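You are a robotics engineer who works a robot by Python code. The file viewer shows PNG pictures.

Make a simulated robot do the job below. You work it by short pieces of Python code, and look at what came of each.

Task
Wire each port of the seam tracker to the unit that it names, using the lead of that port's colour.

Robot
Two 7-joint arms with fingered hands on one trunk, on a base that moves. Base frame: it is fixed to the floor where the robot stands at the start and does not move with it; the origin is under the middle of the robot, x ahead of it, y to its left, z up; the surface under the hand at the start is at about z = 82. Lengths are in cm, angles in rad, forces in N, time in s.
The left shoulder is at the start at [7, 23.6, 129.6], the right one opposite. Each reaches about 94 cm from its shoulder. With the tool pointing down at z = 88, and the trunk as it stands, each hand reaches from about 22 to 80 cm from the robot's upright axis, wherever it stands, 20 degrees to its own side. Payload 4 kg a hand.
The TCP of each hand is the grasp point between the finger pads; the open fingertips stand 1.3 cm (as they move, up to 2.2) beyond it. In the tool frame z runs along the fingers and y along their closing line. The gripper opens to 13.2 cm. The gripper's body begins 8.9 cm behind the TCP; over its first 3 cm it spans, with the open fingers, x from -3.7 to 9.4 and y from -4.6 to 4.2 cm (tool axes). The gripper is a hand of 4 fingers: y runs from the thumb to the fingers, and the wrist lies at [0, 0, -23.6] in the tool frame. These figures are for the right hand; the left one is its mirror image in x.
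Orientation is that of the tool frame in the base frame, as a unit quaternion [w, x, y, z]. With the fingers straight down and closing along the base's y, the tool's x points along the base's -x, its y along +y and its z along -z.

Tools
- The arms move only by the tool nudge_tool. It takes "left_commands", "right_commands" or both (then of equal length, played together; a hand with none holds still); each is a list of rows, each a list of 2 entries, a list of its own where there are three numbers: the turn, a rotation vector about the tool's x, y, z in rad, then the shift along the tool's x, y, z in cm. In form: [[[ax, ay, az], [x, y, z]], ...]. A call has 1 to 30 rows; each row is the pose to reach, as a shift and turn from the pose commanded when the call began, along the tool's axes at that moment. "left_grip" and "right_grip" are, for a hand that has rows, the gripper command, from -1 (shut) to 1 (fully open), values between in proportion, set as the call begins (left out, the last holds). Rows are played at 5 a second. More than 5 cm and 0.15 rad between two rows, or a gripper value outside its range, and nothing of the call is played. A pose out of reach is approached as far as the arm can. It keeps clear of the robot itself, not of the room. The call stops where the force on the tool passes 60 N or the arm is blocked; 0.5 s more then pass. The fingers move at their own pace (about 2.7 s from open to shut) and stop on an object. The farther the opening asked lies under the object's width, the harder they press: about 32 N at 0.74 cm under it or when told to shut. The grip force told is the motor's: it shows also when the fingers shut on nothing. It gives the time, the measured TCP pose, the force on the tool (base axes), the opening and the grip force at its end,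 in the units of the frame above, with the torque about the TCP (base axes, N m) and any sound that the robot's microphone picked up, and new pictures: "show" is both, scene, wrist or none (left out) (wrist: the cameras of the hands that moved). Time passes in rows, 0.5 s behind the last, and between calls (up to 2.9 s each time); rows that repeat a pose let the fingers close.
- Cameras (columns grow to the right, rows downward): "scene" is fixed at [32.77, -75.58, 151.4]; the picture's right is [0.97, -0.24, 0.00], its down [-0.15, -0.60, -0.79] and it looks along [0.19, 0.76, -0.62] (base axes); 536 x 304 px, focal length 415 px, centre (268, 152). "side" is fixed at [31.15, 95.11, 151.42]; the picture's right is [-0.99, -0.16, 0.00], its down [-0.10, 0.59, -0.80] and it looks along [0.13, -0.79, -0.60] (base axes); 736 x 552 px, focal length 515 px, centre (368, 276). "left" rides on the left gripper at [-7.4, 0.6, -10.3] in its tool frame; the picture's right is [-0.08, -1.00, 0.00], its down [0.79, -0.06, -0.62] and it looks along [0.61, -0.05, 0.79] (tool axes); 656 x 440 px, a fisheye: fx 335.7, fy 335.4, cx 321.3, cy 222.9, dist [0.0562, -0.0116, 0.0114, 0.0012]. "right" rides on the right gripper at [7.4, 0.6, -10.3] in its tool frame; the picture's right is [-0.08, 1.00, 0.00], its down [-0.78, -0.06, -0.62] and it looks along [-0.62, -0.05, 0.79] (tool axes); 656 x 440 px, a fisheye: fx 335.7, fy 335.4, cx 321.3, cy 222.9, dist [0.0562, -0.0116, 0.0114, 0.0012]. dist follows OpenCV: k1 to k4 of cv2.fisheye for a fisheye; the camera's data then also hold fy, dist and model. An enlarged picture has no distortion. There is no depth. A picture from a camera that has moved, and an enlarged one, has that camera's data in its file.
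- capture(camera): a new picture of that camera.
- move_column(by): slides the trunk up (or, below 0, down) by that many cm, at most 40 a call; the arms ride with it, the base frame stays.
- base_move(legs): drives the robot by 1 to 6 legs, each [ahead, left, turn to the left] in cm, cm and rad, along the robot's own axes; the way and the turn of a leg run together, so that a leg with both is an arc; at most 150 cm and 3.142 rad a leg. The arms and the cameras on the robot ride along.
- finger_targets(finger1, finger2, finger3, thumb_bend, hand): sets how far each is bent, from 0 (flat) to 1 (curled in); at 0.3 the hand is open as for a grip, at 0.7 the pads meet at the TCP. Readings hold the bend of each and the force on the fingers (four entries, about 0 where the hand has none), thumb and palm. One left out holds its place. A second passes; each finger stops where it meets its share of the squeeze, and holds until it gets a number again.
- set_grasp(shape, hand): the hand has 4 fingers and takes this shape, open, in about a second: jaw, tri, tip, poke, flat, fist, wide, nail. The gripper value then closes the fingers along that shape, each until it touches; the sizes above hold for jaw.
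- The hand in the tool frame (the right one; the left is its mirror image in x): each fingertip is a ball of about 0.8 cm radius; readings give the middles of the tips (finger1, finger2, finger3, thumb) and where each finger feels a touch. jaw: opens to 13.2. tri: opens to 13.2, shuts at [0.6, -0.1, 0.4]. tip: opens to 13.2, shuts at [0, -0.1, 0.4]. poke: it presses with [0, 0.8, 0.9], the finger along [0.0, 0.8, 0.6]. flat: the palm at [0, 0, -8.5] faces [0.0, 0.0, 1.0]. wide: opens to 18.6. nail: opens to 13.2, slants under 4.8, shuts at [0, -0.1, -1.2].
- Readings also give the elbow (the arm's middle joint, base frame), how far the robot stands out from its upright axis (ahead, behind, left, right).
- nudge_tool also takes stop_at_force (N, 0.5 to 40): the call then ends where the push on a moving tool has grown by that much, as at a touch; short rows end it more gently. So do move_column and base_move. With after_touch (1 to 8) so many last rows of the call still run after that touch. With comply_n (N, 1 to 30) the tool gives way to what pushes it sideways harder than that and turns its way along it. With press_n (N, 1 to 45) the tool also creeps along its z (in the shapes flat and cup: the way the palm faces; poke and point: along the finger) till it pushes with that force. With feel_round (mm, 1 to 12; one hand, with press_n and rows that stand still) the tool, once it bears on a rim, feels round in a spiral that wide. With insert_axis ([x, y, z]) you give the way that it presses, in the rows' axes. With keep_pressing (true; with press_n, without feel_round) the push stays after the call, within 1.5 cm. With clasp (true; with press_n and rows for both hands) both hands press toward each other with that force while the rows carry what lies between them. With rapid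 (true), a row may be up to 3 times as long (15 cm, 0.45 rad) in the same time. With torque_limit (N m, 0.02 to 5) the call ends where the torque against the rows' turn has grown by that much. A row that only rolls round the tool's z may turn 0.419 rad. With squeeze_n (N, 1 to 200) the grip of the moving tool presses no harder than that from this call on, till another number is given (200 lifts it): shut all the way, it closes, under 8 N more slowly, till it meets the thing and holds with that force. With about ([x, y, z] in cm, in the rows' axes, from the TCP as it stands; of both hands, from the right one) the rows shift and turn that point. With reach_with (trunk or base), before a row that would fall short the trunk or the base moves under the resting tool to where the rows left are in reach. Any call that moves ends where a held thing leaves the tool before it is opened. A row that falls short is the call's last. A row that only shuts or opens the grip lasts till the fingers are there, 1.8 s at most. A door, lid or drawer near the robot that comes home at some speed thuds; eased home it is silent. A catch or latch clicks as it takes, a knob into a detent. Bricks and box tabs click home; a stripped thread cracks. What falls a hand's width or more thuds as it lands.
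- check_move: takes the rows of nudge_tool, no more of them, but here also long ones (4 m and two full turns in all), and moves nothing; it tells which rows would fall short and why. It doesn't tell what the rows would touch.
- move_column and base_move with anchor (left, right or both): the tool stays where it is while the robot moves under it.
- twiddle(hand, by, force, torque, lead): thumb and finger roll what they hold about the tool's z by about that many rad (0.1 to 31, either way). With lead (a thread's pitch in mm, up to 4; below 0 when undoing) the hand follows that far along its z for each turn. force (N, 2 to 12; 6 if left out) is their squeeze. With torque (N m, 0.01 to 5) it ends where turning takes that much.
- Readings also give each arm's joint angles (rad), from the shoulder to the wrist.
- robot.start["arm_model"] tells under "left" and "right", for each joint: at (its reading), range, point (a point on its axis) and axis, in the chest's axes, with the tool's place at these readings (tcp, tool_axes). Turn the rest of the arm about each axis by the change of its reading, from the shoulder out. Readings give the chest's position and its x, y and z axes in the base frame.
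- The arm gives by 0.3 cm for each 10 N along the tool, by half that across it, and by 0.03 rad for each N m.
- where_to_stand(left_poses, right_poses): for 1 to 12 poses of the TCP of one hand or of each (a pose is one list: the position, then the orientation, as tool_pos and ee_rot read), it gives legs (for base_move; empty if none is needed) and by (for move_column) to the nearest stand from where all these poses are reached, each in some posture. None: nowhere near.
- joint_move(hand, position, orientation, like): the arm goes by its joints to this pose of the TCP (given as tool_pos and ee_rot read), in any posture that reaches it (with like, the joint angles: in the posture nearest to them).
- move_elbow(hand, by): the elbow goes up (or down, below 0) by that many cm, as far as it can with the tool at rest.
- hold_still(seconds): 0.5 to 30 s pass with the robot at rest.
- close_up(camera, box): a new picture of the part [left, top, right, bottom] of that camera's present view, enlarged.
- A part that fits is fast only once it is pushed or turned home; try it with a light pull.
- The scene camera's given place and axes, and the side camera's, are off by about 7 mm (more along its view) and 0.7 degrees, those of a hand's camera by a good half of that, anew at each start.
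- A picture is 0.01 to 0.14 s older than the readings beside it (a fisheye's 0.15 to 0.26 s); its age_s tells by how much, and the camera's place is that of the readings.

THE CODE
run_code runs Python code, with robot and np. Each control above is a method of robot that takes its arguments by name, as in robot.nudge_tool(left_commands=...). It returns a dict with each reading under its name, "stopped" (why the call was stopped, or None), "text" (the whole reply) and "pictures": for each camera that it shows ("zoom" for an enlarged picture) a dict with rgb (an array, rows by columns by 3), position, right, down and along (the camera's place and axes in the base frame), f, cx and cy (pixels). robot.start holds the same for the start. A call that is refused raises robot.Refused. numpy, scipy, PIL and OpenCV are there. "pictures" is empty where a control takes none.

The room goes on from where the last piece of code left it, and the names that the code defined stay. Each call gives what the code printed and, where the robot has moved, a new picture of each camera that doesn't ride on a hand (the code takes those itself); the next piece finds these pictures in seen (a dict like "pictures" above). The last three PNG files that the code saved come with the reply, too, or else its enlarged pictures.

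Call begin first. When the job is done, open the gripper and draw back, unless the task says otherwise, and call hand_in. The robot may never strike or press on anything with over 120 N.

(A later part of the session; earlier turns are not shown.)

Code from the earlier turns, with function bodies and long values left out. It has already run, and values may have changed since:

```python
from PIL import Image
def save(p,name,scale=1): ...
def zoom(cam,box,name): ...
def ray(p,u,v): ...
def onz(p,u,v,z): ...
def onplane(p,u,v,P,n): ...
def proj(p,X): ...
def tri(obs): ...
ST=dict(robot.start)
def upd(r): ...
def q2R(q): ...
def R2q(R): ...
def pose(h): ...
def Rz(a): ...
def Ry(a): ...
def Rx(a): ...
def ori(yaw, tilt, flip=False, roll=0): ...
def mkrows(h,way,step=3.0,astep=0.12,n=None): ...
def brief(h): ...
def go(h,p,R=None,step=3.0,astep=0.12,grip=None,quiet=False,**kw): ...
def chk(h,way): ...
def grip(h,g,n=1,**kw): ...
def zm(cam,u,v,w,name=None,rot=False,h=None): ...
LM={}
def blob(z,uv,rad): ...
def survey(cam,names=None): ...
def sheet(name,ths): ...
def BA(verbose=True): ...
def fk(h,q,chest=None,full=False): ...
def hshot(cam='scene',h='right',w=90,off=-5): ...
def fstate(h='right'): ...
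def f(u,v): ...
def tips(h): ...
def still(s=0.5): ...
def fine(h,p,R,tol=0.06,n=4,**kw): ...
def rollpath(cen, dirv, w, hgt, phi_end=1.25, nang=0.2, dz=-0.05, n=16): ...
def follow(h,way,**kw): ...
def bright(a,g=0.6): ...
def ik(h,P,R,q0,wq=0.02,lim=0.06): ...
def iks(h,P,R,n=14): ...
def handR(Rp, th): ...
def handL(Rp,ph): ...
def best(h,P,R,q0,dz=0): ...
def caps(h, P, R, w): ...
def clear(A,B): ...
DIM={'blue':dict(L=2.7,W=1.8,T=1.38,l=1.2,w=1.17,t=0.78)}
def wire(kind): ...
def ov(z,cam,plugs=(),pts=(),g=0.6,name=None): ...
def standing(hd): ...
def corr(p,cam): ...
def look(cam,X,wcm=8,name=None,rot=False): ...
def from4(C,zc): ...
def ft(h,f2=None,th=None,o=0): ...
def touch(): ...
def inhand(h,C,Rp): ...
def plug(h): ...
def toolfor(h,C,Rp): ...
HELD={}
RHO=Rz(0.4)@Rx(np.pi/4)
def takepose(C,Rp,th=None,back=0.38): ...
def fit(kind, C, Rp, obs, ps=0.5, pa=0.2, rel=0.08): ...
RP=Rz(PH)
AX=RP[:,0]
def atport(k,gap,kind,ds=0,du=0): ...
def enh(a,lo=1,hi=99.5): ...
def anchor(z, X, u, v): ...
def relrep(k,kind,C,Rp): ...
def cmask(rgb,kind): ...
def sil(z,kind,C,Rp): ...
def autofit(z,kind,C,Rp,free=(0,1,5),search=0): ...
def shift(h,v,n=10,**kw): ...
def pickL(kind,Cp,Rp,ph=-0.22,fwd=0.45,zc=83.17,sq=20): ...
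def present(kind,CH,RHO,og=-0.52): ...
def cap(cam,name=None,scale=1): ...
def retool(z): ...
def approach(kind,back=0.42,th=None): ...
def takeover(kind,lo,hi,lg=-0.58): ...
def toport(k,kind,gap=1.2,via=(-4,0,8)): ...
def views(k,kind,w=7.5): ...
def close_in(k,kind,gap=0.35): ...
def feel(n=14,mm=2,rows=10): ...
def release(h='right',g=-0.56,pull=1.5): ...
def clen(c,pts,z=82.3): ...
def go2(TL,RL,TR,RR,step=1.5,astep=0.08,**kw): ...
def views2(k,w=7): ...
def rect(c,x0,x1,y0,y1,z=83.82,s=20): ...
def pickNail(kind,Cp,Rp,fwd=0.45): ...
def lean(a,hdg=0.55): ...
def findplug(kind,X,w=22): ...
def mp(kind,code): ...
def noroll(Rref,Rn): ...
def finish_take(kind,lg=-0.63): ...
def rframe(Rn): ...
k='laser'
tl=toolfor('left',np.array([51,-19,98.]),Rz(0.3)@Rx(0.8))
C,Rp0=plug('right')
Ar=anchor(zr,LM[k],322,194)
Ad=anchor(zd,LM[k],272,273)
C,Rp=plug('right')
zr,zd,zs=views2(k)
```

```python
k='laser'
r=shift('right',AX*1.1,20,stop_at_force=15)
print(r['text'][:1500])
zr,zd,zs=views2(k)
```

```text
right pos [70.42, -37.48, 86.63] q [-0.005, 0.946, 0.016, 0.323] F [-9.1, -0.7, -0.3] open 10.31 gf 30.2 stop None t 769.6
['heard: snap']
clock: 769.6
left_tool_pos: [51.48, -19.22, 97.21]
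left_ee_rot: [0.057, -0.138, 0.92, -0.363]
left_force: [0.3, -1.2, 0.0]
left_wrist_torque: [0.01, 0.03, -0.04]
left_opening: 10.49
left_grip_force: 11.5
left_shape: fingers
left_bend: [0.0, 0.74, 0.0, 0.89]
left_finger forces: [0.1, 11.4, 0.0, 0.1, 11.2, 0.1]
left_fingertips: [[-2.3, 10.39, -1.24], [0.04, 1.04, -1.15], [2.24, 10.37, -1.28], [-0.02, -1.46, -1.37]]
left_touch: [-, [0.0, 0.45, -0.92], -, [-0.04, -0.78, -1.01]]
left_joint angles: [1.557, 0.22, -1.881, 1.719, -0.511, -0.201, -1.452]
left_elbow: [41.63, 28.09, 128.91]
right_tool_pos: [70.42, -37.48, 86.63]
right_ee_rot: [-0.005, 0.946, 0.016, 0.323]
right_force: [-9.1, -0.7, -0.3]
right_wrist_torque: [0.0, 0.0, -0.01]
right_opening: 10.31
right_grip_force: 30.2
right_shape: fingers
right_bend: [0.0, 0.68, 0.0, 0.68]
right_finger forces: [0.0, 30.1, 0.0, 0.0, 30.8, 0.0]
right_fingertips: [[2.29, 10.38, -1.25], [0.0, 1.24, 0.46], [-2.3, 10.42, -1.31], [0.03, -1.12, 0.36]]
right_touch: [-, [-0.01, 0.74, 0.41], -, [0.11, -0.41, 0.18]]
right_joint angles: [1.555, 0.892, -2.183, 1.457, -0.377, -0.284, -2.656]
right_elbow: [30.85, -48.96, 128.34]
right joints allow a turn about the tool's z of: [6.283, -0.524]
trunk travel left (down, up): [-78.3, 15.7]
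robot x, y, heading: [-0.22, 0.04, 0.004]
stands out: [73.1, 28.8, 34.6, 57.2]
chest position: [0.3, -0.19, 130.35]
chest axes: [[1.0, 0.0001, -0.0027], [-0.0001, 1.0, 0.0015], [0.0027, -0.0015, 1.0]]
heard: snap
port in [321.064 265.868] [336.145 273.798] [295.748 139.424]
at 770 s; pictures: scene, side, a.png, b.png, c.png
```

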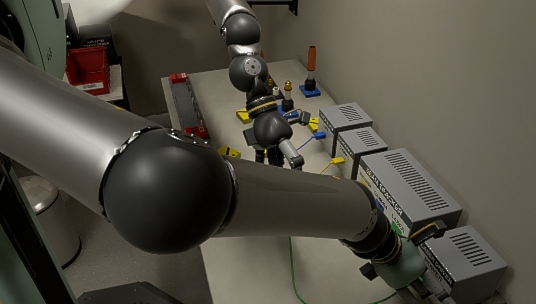

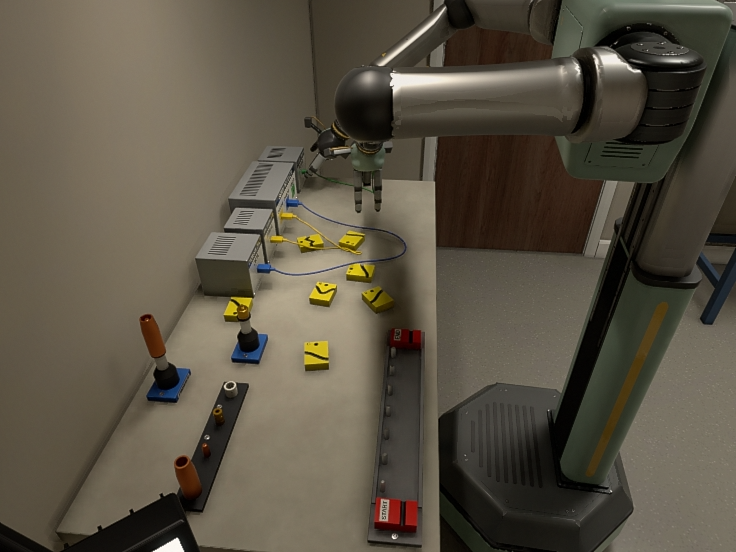

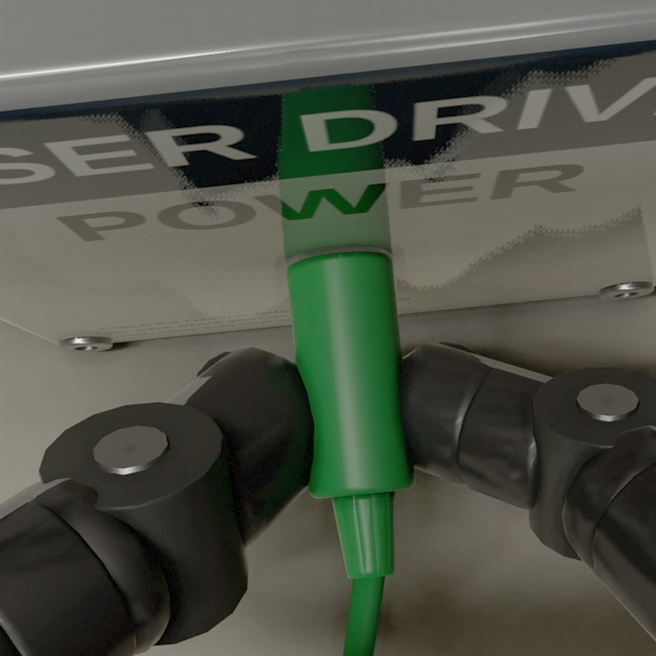

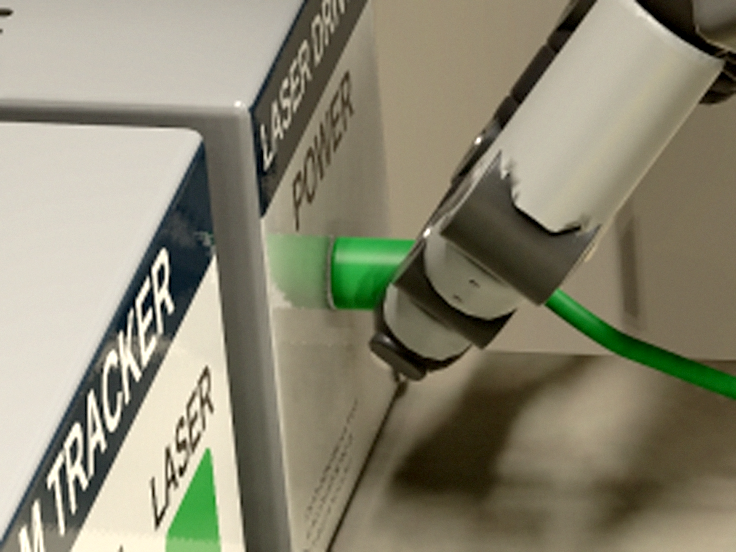

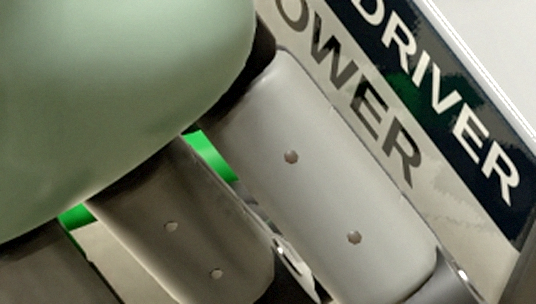

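```python
release()
P,R=pose('right')
go('right',[58,-36,102],None,step=1.5)
still()
zr=look('right',LM['laser'],12);Image.fromarray(enh(zr['rgb'])).save('a.png')
zd=look('side',LM['laser']-AX*1.5,8);Image.fromarray(enh(zd['rgb'])).save('b.png')
print(plug('left'))
print(DIM)
```

```text
pull 4.3 moved -0.03
tip open 3.13 gf 0.1 tips [[2.38, 10.21, -1.13], [-0.01, 2.37, 0.54], [-2.36, 10.27, -1.24], [0.02, -2.43, 0.34]] bend [0.01, 0.61, 0.01, 0.6] ff [0.0, 0.0, 0.1, 0.0, 0.0, 0.0]
right pos [68.99, -37.35, 89.67] q [-0.005, 0.946, 0.016, 0.325] F [0.0, -0.7, 0.2] open 3.14 gf 0.0 stop None t 779.6
right pos [66.96, -37.47, 94.1] q [-0.006, 0.945, 0.016, 0.326] F [-1.0, -0.4, 0.6] open 3.14 gf 0.0 stop None t 780.7
right pos [58.14, -36.07, 102.08] q [-0.005, 0.946, 0.014, 0.324] F [-0.7, -0.1, -0.3] open 3.14 gf 0.1 stop None t 782.9
(array([ 50.984, -18.975,  97.9  ]), array([[ 0.956, -0.207,  0.209],
       [ 0.295,  0.665, -0.686],
       [ 0.003,  0.717,  0.697]]))
{'blue': {'L': 2.62, 'W': 1.78, 'T': 1.38, 'l': 1.25, 'w': 1.17, 't': 0.78}, 'yellow': {'L': 2.6, 'W': 1.8, 'T': 0.96, 'l': 1.0, 'w': 1.2, 't': 0.42, 'ch': 0.17}, 'green': {'L': 2.65, 'W': 1.28, 'T': 1.28, 'l': 0.9, 'w': 0.5, 't': 0.5, 'round': True, 'ch': 0.15}}
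at 783 s; pictures: scene, side, a.png, b.png
```

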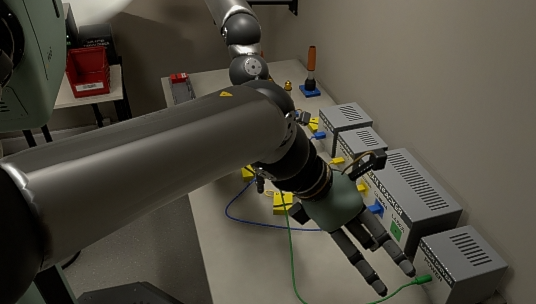

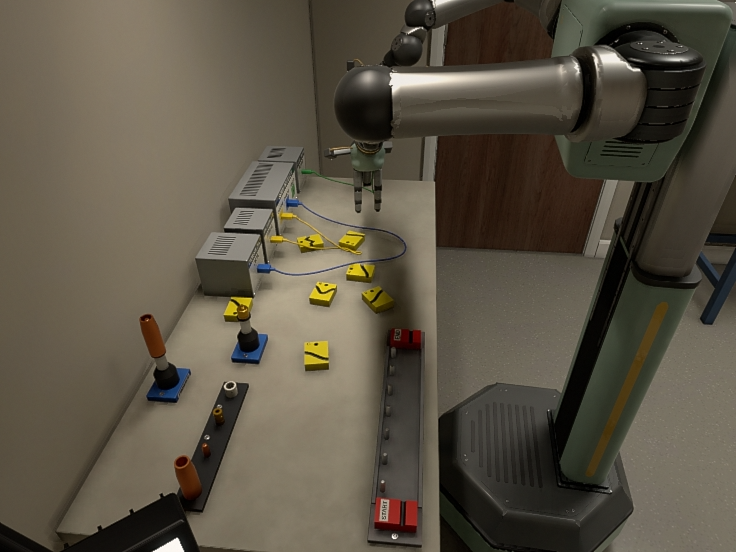

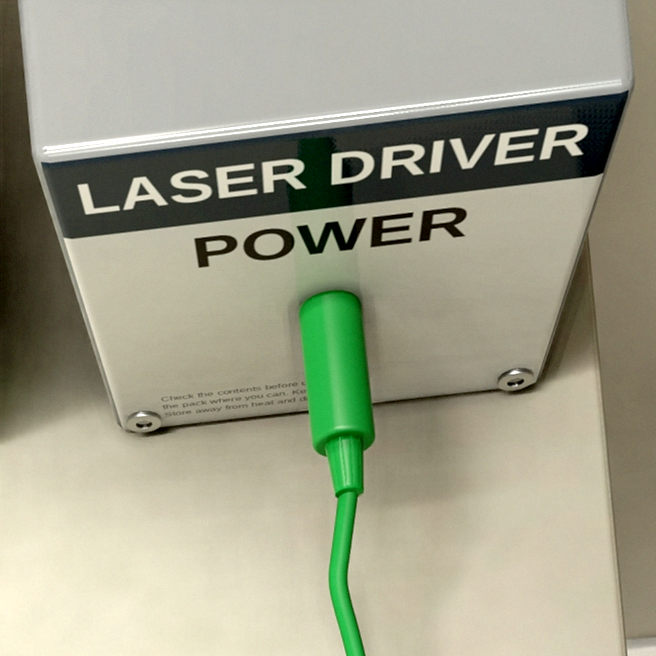

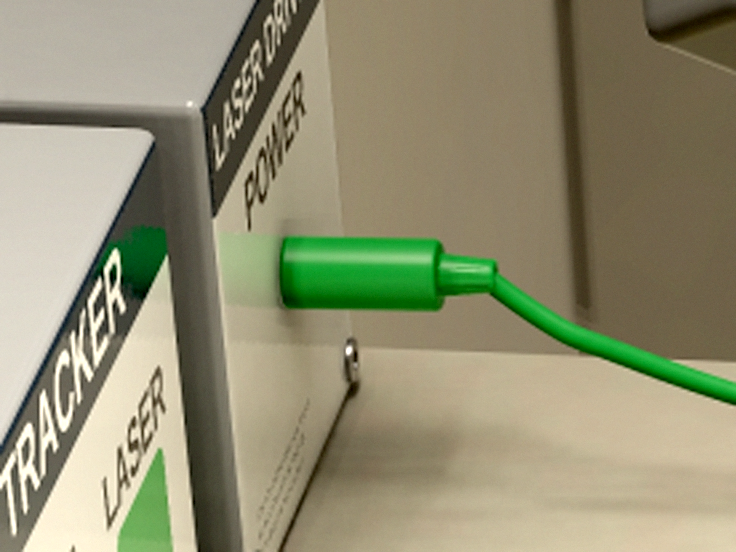

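```python
CH=np.array([53,-18,98.0])
T,R=takepose(CH,RHO)
W=T-R[:,2]*12
print(T,W,pose('right')[0]); print(ST['right_shape'])
print(chk('right',[(W,R),(T,R)])[:600])
TL,RL=toolfor('left',CH,RHO); print(TL, chk('left',[(TL,RL)])[:300])
```

```text
[ 52.478 -18.485  98.243] [ 47.885 -27.473 104.733] [ 58.1  -36.05 102.08]
tip
every row is in reach
right fingertips at the last pose, as now bent (base frame): [[56.9, -26.1, 92.6], [53.3, -19.5, 96.2], [52.9, -25.7, 90.5], [51.9, -16.6, 99.6]]
[ 53.561 -18.21   97.295] every row is in reach
left fingertips at the last pose, as now bent (base frame): [[52.4, -9.5, 91.0], [53.0, -16.8, 97.4], [48.2, -11.3, 91.0], [53.6, -18.2, 99.2]]
at 783 s; pictures: scene, side
```

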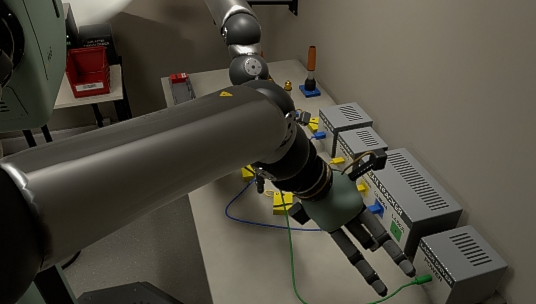

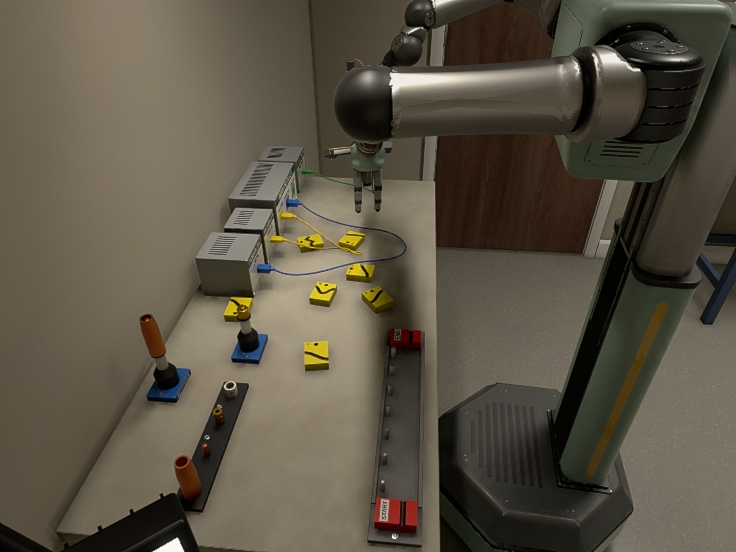

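```python
go('right',W+np.array([2,-3,2]),R,step=1.5,astep=0.08)
zr,zl=present('green',CH,RHO,og=-0.6)
fstate('right'); fstate('left')
```

```text
right pos [49.9, -30.43, 106.59] q [-0.415, 0.877, 0.045, 0.239] F [0.9, 0.9, -0.7] open 3.14 gf 0.0 stop None t 786.0
every row is in reach
left pos [53.48, -18.21, 97.19] q [0.075, -0.183, 0.909, -0.367] F [0.0, 0.8, 0.8] open 10.49 gf 11.8 stop None t 786.8
every row is in reach
right pos [50.53, -21.89, 100.26] q [-0.415, 0.878, 0.04, 0.237] F [0.1, -0.5, 0.8] open 2.65 gf 0.1 stop None t 791.1
[1.691, 1.415, -2.135, 2.068, -0.281, 0.288, -2.578]
tip open 2.65 gf 0.0 tips [[2.31, 10.3, -1.18], [-0.03, 2.08, 0.47], [-2.28, 10.09, -1.08], [0.03, -2.14, 0.39]] bend [0.01, 0.62, 0.02, 0.62] ff [0.0, 0.1, 0.1, 0.1, 0.0, 0.0]
fingers open 10.49 gf 10.8 tips [[-2.3, 10.39, -1.24], [0.04, 1.04, -1.15], [2.24, 10.37, -1.28], [-0.02, -1.46, -1.37]] bend [0.0, 0.74, 0.0, 0.89] ff [0.0, 11.4, 0.1, 0.0, 11.1, 0.0]
at 792 s; pictures: scene, side, b.png, c.png
```

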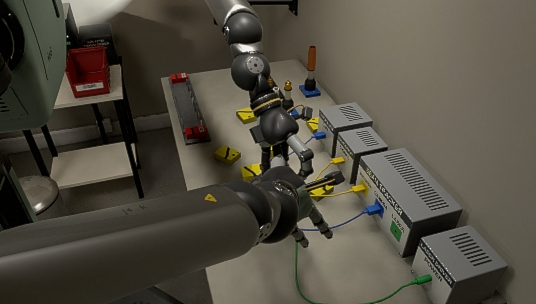

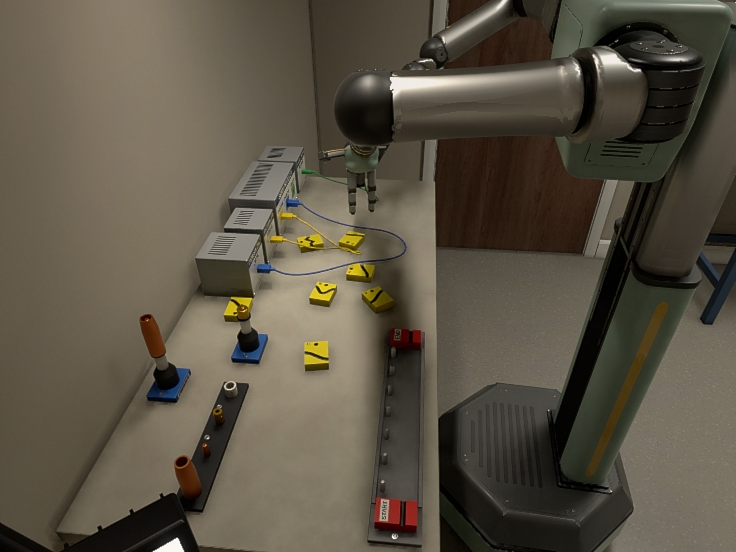

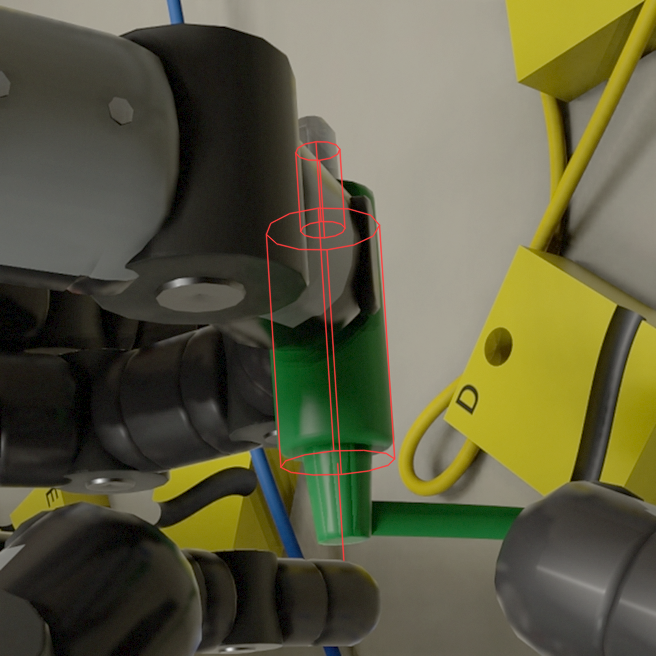

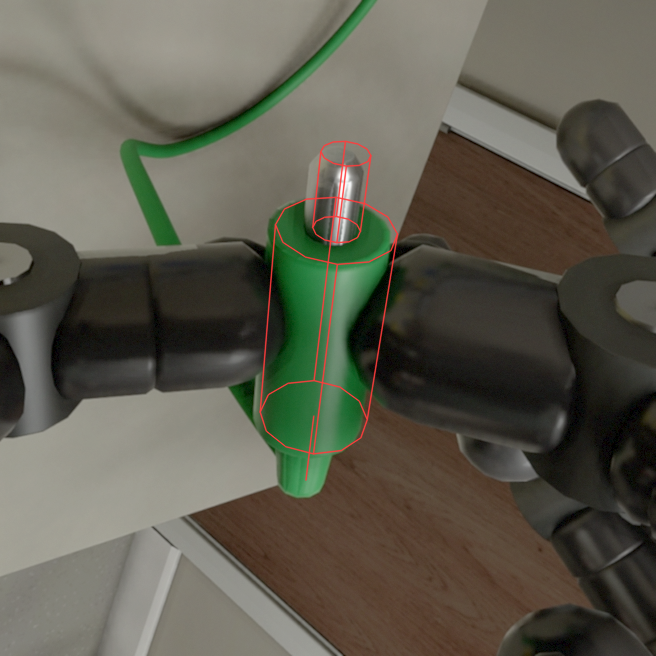

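```python
C0,Rp0=plug('left')
for z in (zr,zl):
    print({c:proj(z,C0+Rp0@mp('green',c)).round() for c in [('r',1,0),('r',-1,0),('r',0,1),('r',0,-1),('f',0,1),('f',0,-1),('f',-1,0),('n',0,0),('e',0,0)]})
Image.fromarray(enh(zr['rgb'])).save('a.png');Image.fromarray(enh(zl['rgb'])).save('b.png')
```

```text
{('r', 1, 0): array([280., 467.]), ('r', -1, 0): array([394., 458.]), ('r', 0, 1): array([333., 450.]), ('r', 0, -1): array([341., 474.]), ('f', 0, 1): array([318., 208.]), ('f', 0, -1): array([327., 249.]), ('f', -1, 0): array([379., 225.]), ('n', 0, 0): array([319., 172.]), ('e', 0, 0): array([343., 560.])}
{('r', 1, 0): array([313., 453.]), ('r', -1, 0): array([314., 380.]), ('r', 0, 1): array([367., 419.]), ('r', 0, -1): array([260., 412.]), ('f', 0, 1): array([397., 234.]), ('f', 0, -1): array([275., 224.]), ('f', -1, 0): array([335., 197.]), ('n', 0, 0): array([343., 175.]), ('e', 0, 0): array([305., 480.])}
at 792 s; pictures: a.png, b.png
```

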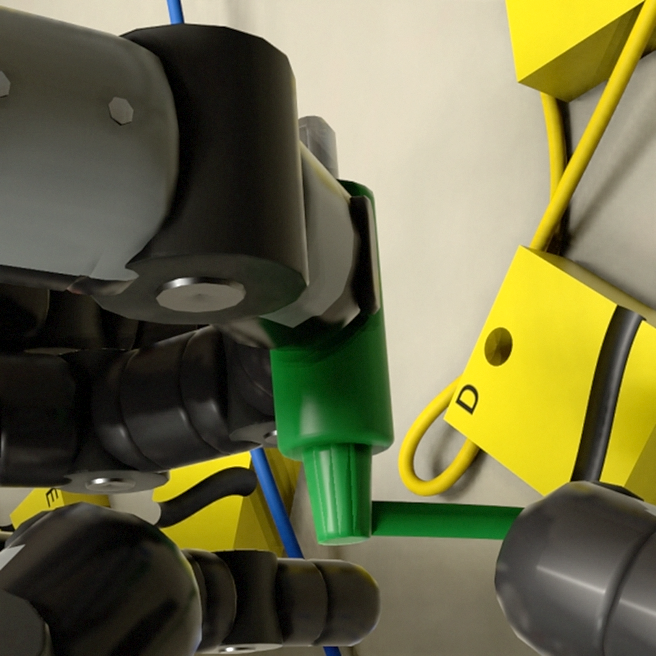

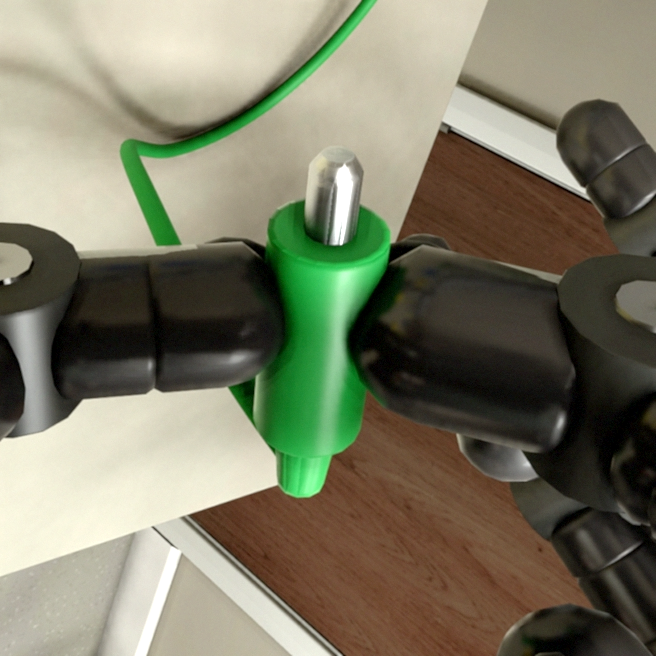

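```python
C,Rp=fit('green',C0,Rp0,[(zr,[(('r',0,0),335,443),(('r',1,0),277,448),(('r',-1,0),393,439),(('n',0,0),315,140),(('e',0,0),343,535),(('f',-1,0),374,196)]),
 (zl,[(('f',0,0),329,232),(('f',0,1),391,238),(('f',0,-1),268,227),(('n',0,0),335,177),(('e',0,0),300,481),(('r',0,1),361,424),(('r',0,-1),253,415)])],rel=0.06)
Rp=noroll(Rp0,Rp); HELD['left']=inhand('left',C,Rp)
print(C,Rp)
zr,zl=approach('green',back=0.5)
```

```text
shift(a,s,u) [0.248 0.02  0.018] turn [-0.026 -0.002  0.01 ] off [-0.247  0.031 -0.005] rms 0.03
[ 53.13  -17.929  97.932] [[ 0.921 -0.279  0.272]
 [ 0.389  0.65  -0.652]
 [ 0.005  0.707  0.708]]
[(-0.22, 't0', 'f0'), (0.06, 'f0', 'f0'), (0.3, 't1', 't1')]
right pos [51.65, -20.0, 99.07] q [-0.417, 0.875, 0.047, 0.24] F [0.3, 0.3, 0.4] open 2.65 gf 0.1 stop None t 793.7
right pos [52.67, -18.47, 98.05] q [-0.417, 0.875, 0.043, 0.24] F [-0.6, 0.6, -0.4] open 2.65 gf 0.0 stop None t 796.7
['left_touch: [-, [0.02, 0.45, -0.96], -, [-0.06, -0.79, -0.96]]']
[array([-0.36, -2.23, -0.08]), array([-0.36,  1.99,  0.03])]
at 797 s; pictures: scene, side, a.png, b.png
```

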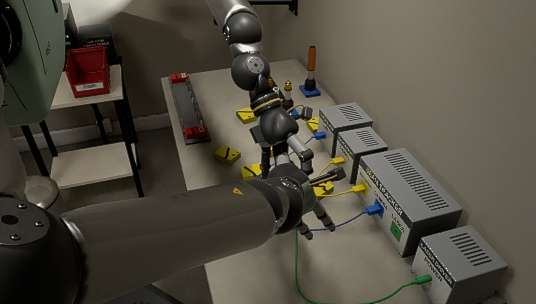

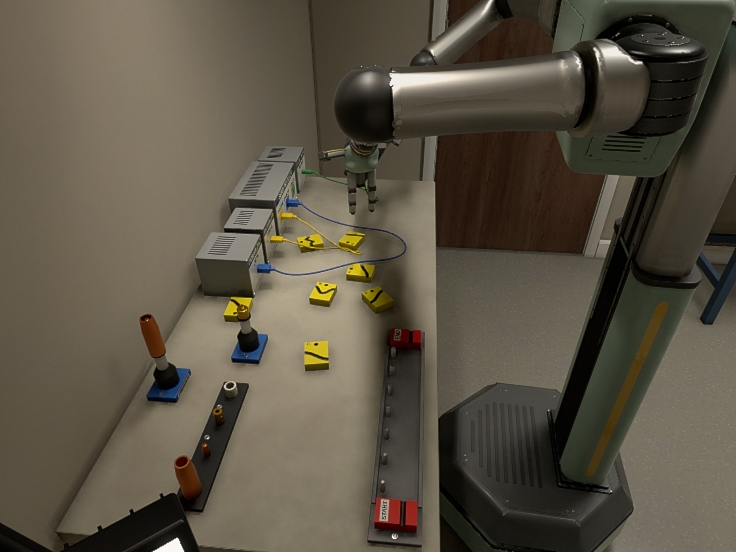

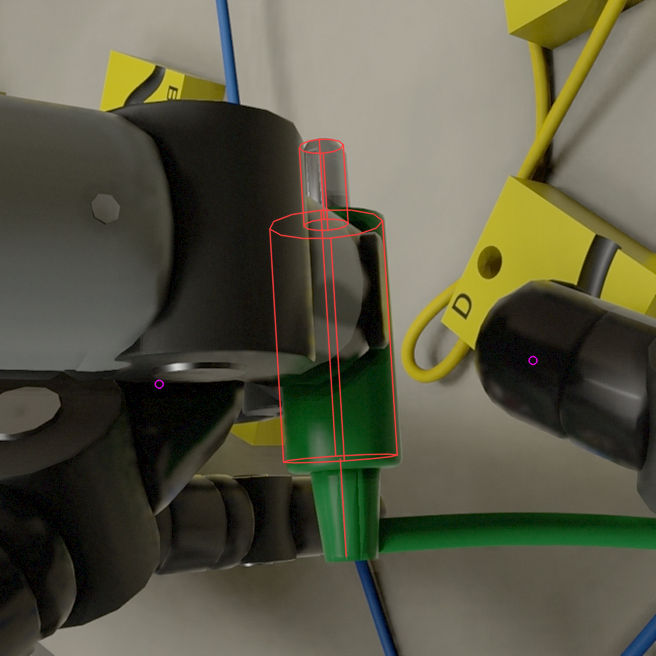

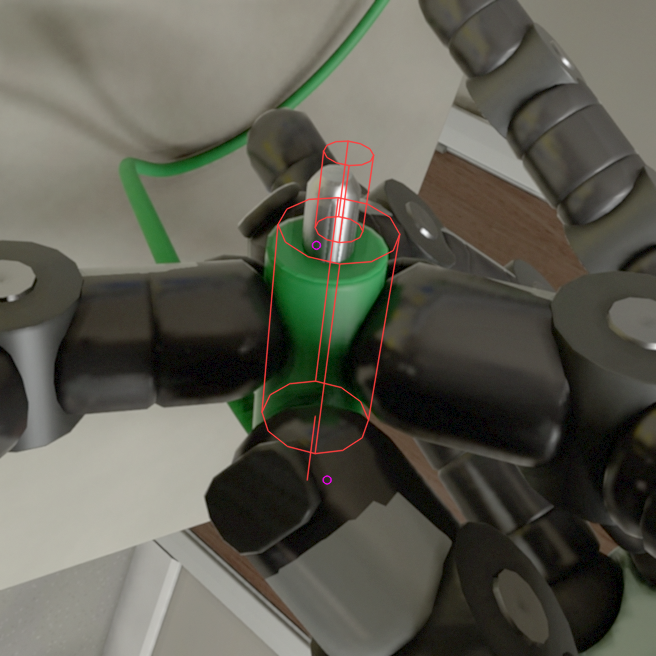

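```python
C,Rp=plug('left')
shift('right',Rp@np.array([-0.15,0.17,-0.1]),4,stop_at_force=4);still();touch()
C,Rp=plug('left');print([(Rp.T@(t-C)).round(2) for t in tips('right')[[1,3]]])
zr=look('right',C,7);ov(zr,'right',[('green',C,Rp)],tips('right')[[1,3]],name='a.png')
zl=look('left',C,7);ov(zl,'left',[('green',C,Rp)],tips('right')[[1,3]],name='b.png')
```

```text
right pos [52.38, -18.42, 98.08] q [-0.417, 0.875, 0.043, 0.24] F [-0.2, -1.1, 0.3] open 2.65 gf 0.1 stop None t 798.4
['left_touch: [-, [-0.05, 0.51, -1.03], -, [-0.05, -0.76, -1.06]]']
[array([-0.6 , -2.06, -0.16]), array([-0.6 ,  2.16, -0.04])]
at 799 s; pictures: scene, side, a.png, b.png
```

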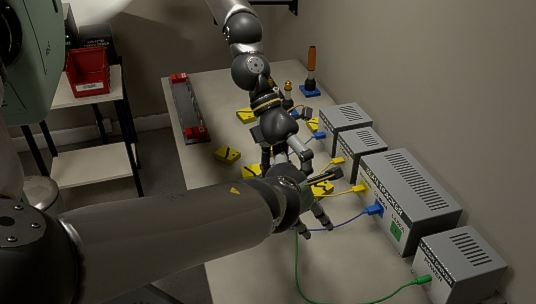

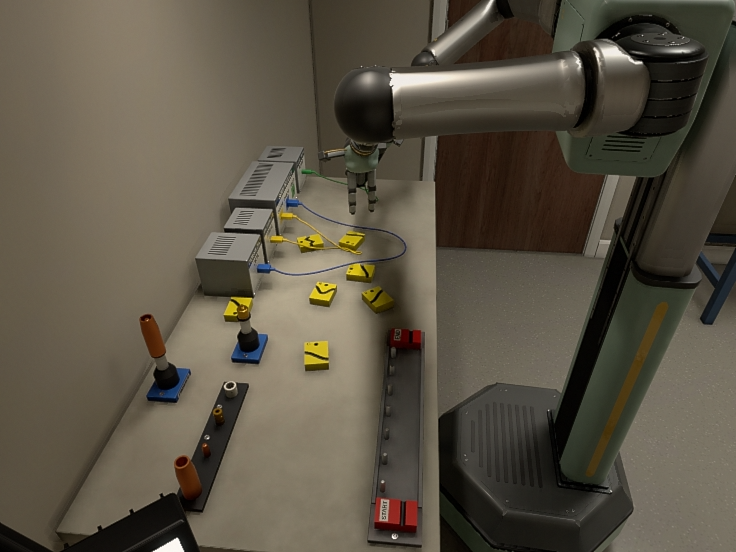

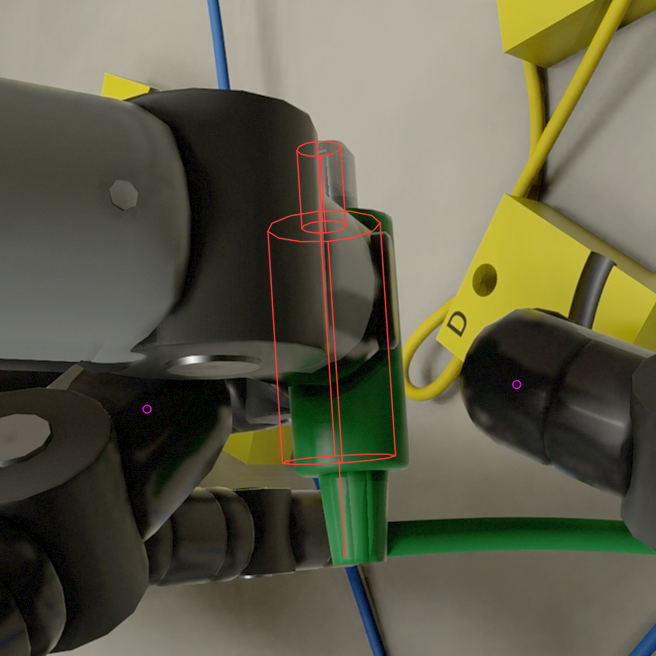

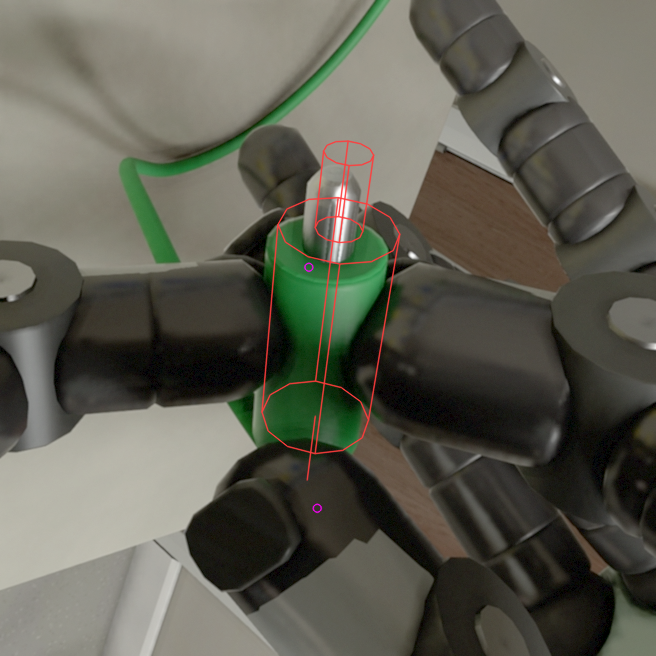

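```python
r=grip('right',-1,3,squeeze_n=14);fstate('right');fstate('left');touch();brief('right');brief('left')
C,Rp=plug('left')
zr=look('right',C,7);ov(zr,'right',[('green',C,Rp)],name='a.png')
zl=look('left',C,7);ov(zl,'left',[('green',C,Rp)],name='b.png')
```

```text
tip open 1.04 gf 13.5 tips [[2.29, 9.06, -0.27], [-0.01, 1.2, 0.42], [-2.31, 8.98, -0.19], [0.05, -1.21, 0.28]] bend [0.13, 0.68, 0.13, 0.68] ff [0.1, 11.9, 0.0, 0.1, 12.4, 0.0]
fingers open 10.49 gf 11.0 tips [[-2.3, 10.39, -1.24], [0.04, 1.04, -1.15], [2.24, 10.37, -1.28], [0.11, -1.37, -1.21]] bend [0.0, 0.74, 0.0, 0.89] ff [0.0, 11.0, 0.0, 0.0, 11.8, 0.1]
['left_touch: [-, [-0.05, 0.53, -1.05], -, [-0.01, -0.72, -1.05]]', 'right_touch: [-, [0.08, 0.72, 0.28], -, [-0.04, -0.46, 0.31]]']
right pos [52.34, -18.34, 98.04] q [-0.417, 0.875, 0.043, 0.24] F [-0.4, 0.7, 0.5] open 1.04 gf 13.5 stop None t 800.6
left pos [53.45, -18.24, 97.37] q [0.073, -0.182, 0.909, -0.367] F [0.1, -1.7, 0.2] open 10.49 gf 11.0 stop None t 800.6
at 801 s; pictures: scene, side, a.png, b.png
```

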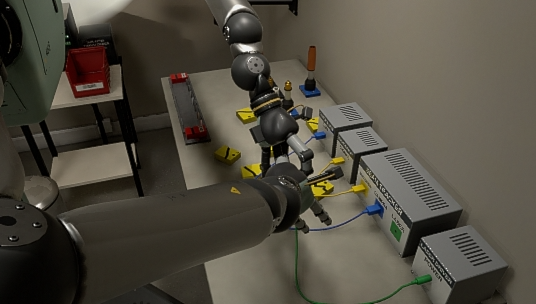

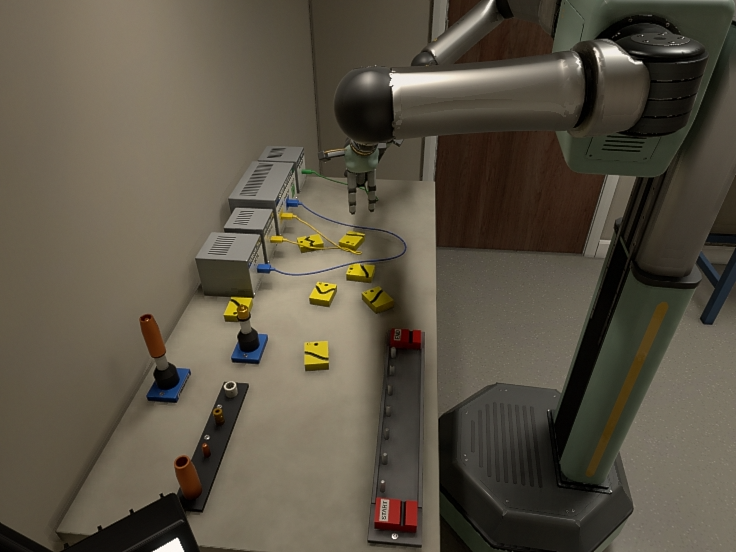

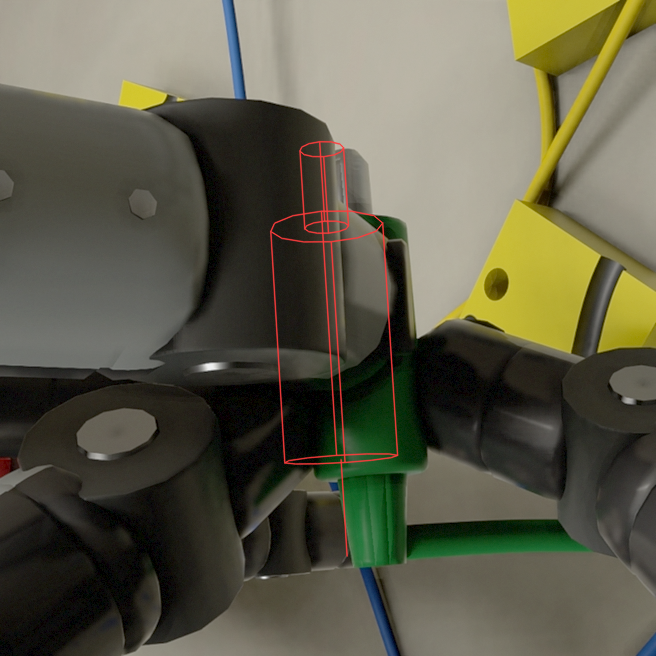

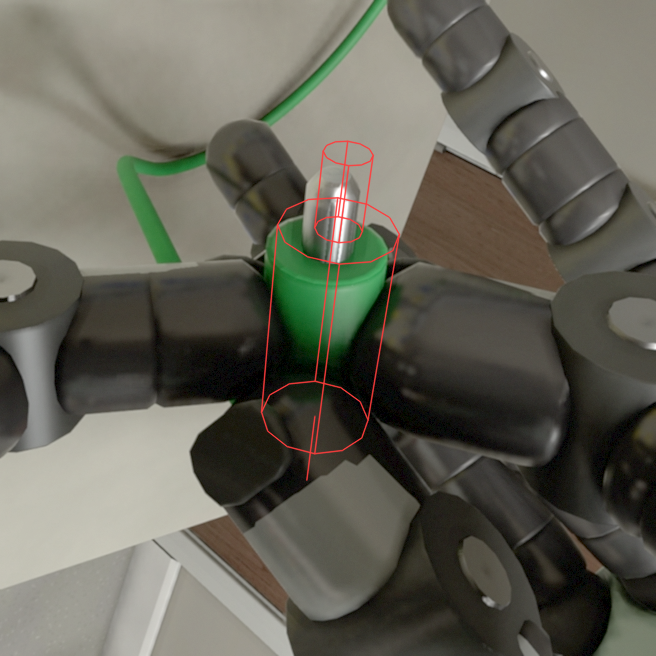

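```python
zr,zl=finish_take('green')
Image.fromarray(enh(zr['rgb'])).save('c.png')
```

```text
tip open 1.04 gf 14.2 tips [[2.3, 8.22, 0.29], [-0.01, 1.2, 0.42], [-2.24, 8.44, 0.19], [0.05, -1.21, 0.28]] bend [0.22, 0.68, 0.18, 0.68] ff [0.1, 11.8, 0.0, 0.1, 12.0, 0.0]
['right_touch: [-, [0.13, 0.72, 0.34], -, [0.01, -0.49, 0.33]]']
tip open 0.96 gf 21.8 tips [[2.36, 7.91, 0.27], [-0.01, 1.2, 0.42], [-2.24, 8.44, 0.19], [0.05, -1.21, 0.28]] bend [0.25, 0.68, 0.18, 0.68] ff [0.0, 19.1, 0.0, 0.0, 19.1, 0.0]
['right_touch: [-, [0.08, 0.69, 0.35], -, [0.07, -0.5, 0.32]]']
tip open 1.03 gf 32.0 tips [[2.36, 7.91, 0.27], [-0.01, 1.2, 0.42], [-2.24, 8.44, 0.19], [-0.02, -1.1, 0.13]] bend [0.26, 0.68, 0.18, 0.68] ff [0.0, 27.8, 0.0, 0.0, 27.9, 0.1]
['right_touch: [-, [0.17, 0.71, 0.36], -, [0.18, -0.57, 0.14]]']
fingers open 10.33 gf 27.7 tips [[2.23, 10.4, -1.29], [-0.01, 1.2, 0.42], [-2.31, 10.23, -1.31], [-0.02, -1.1, 0.13]] bend [0.0, 0.68, 0.01, 0.68] ff [0.0, 27.9, 0.0, 0.1, 27.8, 0.0]
at 810 s; pictures: scene, side, a.png, b.png, c.png
```

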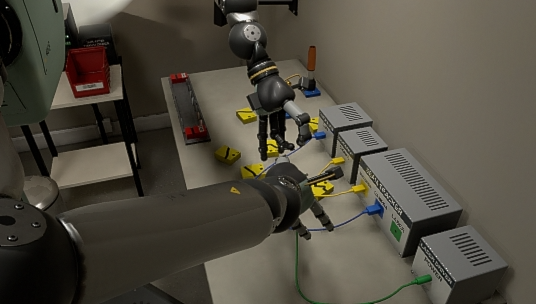

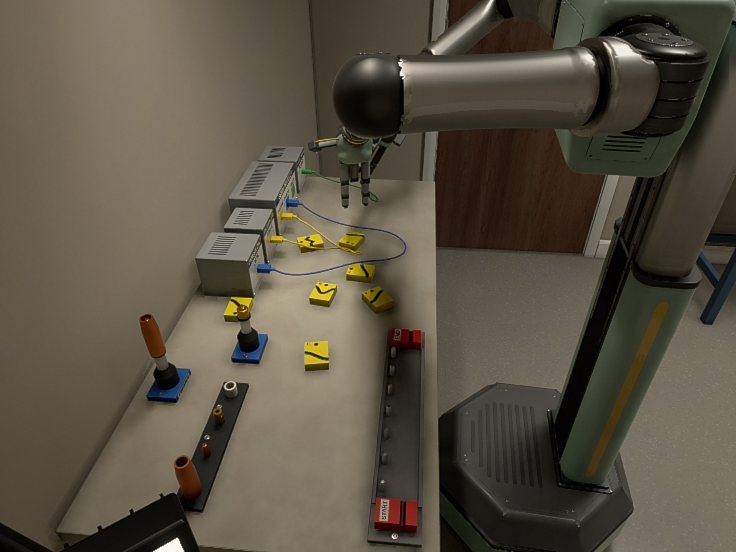

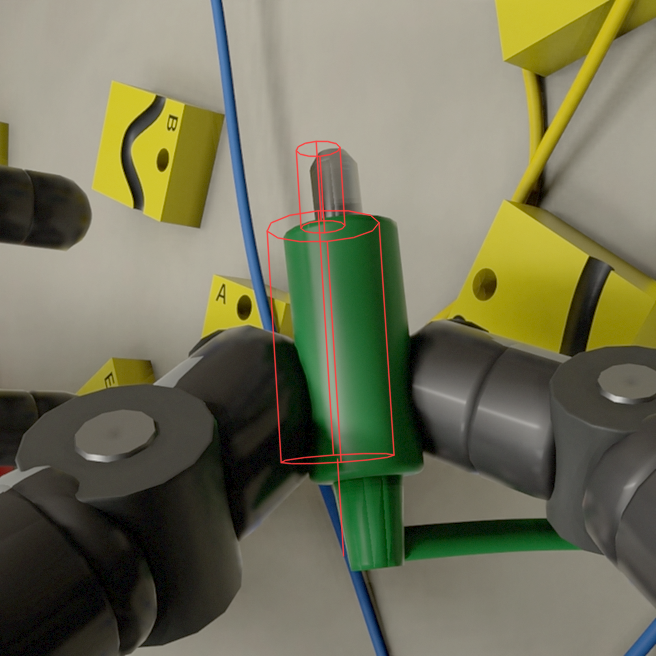

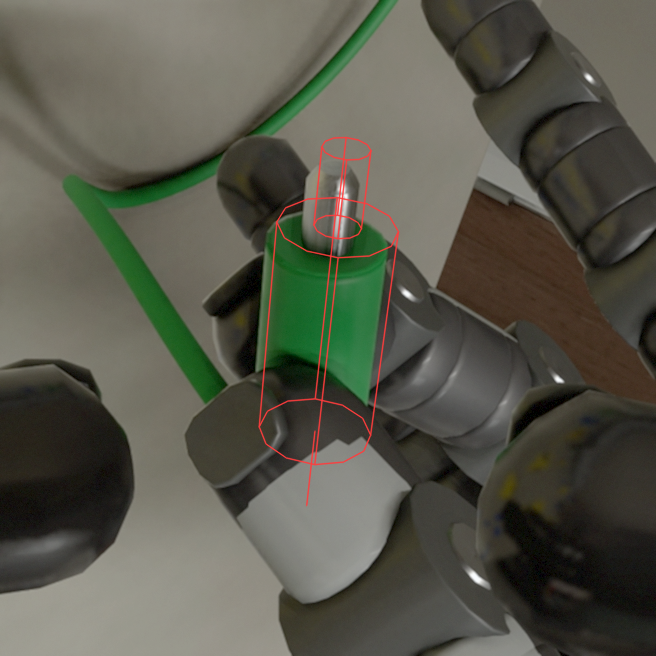

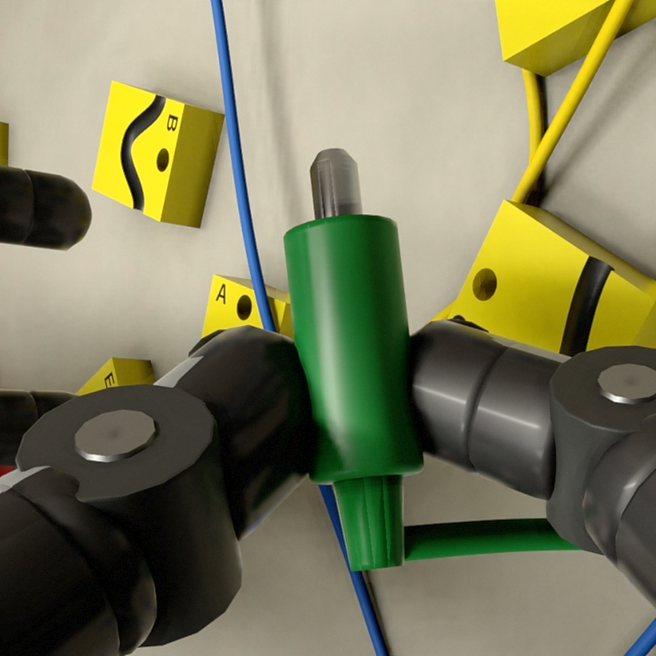

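```python
C0,Rp0=plug('right')
C,Rp=fit('green',C0,Rp0,[(zr,[(('r',1,0),309,478),(('r',-1,0),424,467),(('n',0,0),334,175),(('e',0,0),378,567),(('f',-1,0),397,223),(('f',1,0),284,235)]),
 (zl,[(('f',0,0),327,241),(('f',0,1),388,246),(('f',0,-1),266,236),(('n',0,0),332,183),(('r',0,0),310,442)])],rel=0.1)
Rp=rframe(Rp); HELD['right']=inhand('right',C,Rp); print(HELD['right'])
ov(zr,'right',[('green',C,Rp)],name='a.png')
PL,RL=pose('left');print(PL)
go('left',PL+[-1,8,4],None,step=1.5)
go('left',[42,24,104],None,step=2.5)
k='grn'
T,R=toolfor('right',atport(k,1.0,'green'),RP);print(T,chk('right',[(T+[-4,0,8],R),(T,R)]))
```

```text
shift(a,s,u) [-0.14  -0.268  0.19 ] turn [-0.021  0.015  0.043] off [-0.17   0.267 -0.044] rms 0.029
(array([0.682, 0.26 , 0.34 ]), array([[ 0.754, -0.034,  0.656],
       [-0.045, -0.999, -0.   ],
       [ 0.655, -0.03 , -0.755]]))
[ 54.11 -13.36 101.44]
left pos [53.05, -5.37, 105.53] q [0.074, -0.182, 0.909, -0.368] F [0.3, 0.6, 0.2] open 2.49 gf 0.1 stop None t 811.4
left pos [41.96, 24.06, 103.99] q [0.074, -0.182, 0.909, -0.368] F [0.6, -0.8, 0.3] open 2.49 gf 0.1 stop None t 814.6
[ 67.75  -25.635  86.333] every row is in reach
right fingertips at the last pose, as now bent (base frame): [[68.8, -36.2, 88.8], [68.1, -27.0, 86.0], [65.3, -36.1, 85.9], [67.9, -24.7, 86.2]]
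at 815 s; pictures: scene, side, a.png
```

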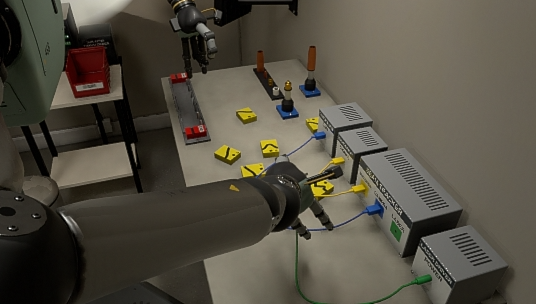

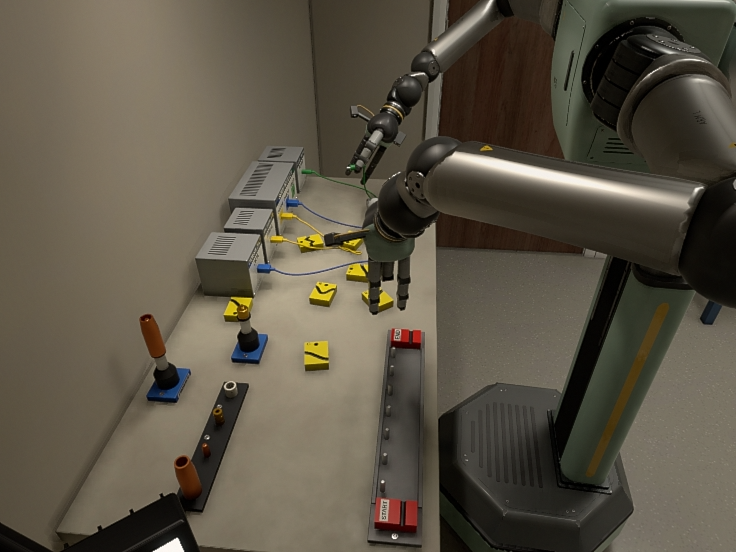

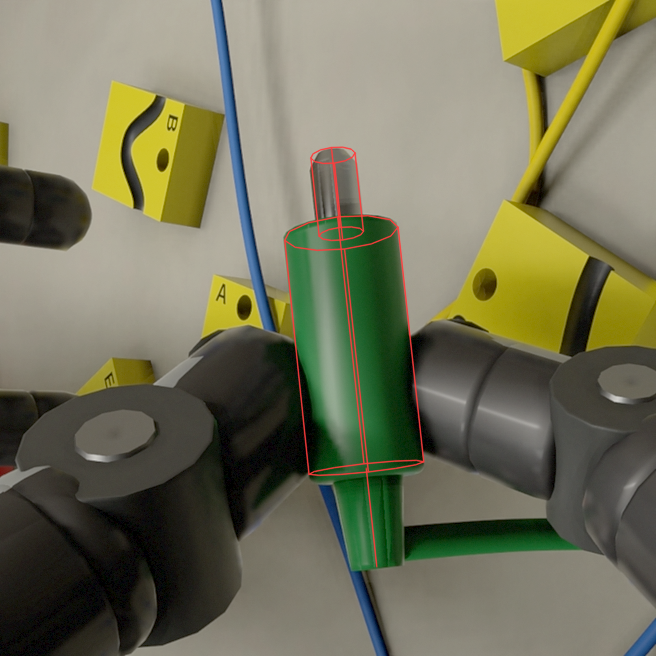

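```python
toport('grn','green',gap=1.0)
fstate('right');touch()
zr,zd,zs=views2('grn')
```

```text
right pos [63.72, -25.98, 94.33] q [-0.001, 0.936, 0.01, 0.352] F [0.4, 0.3, -0.8] open 10.22 gf 27.1 stop None t 817.8
right pos [66.78, -25.33, 86.67] q [-0.005, 0.937, 0.01, 0.35] F [0.4, 0.1, 0.4] open 10.22 gf 27.5 stop None t 821.5
right pos [67.67, -25.73, 86.53] q [-0.002, 0.937, 0.006, 0.349] F [-0.7, -0.3, 0.8] open 10.24 gf 27.0 stop None t 823.3
[1.506, 0.766, -2.15, 1.646, -0.401, -0.593, -2.482] [33.46, -45.73, 127.33]
fingers open 10.24 gf 27.5 tips [[2.23, 10.4, -1.29], [-0.01, 1.2, 0.42], [-2.35, 10.3, -1.37], [0.04, -1.02, 0.15]] bend [0.0, 0.68, 0.01, 0.68] ff [0.0, 27.5, 0.0, 0.1, 26.5, 0.0]
['right_touch: [-, [0.09, 0.79, 0.28], -, [0.05, -0.36, 0.1]]']
port in [307.548 194.545] [278.237 271.659] [334.172 133.795]
at 824 s; pictures: scene, side, a.png, b.png, c.png
```

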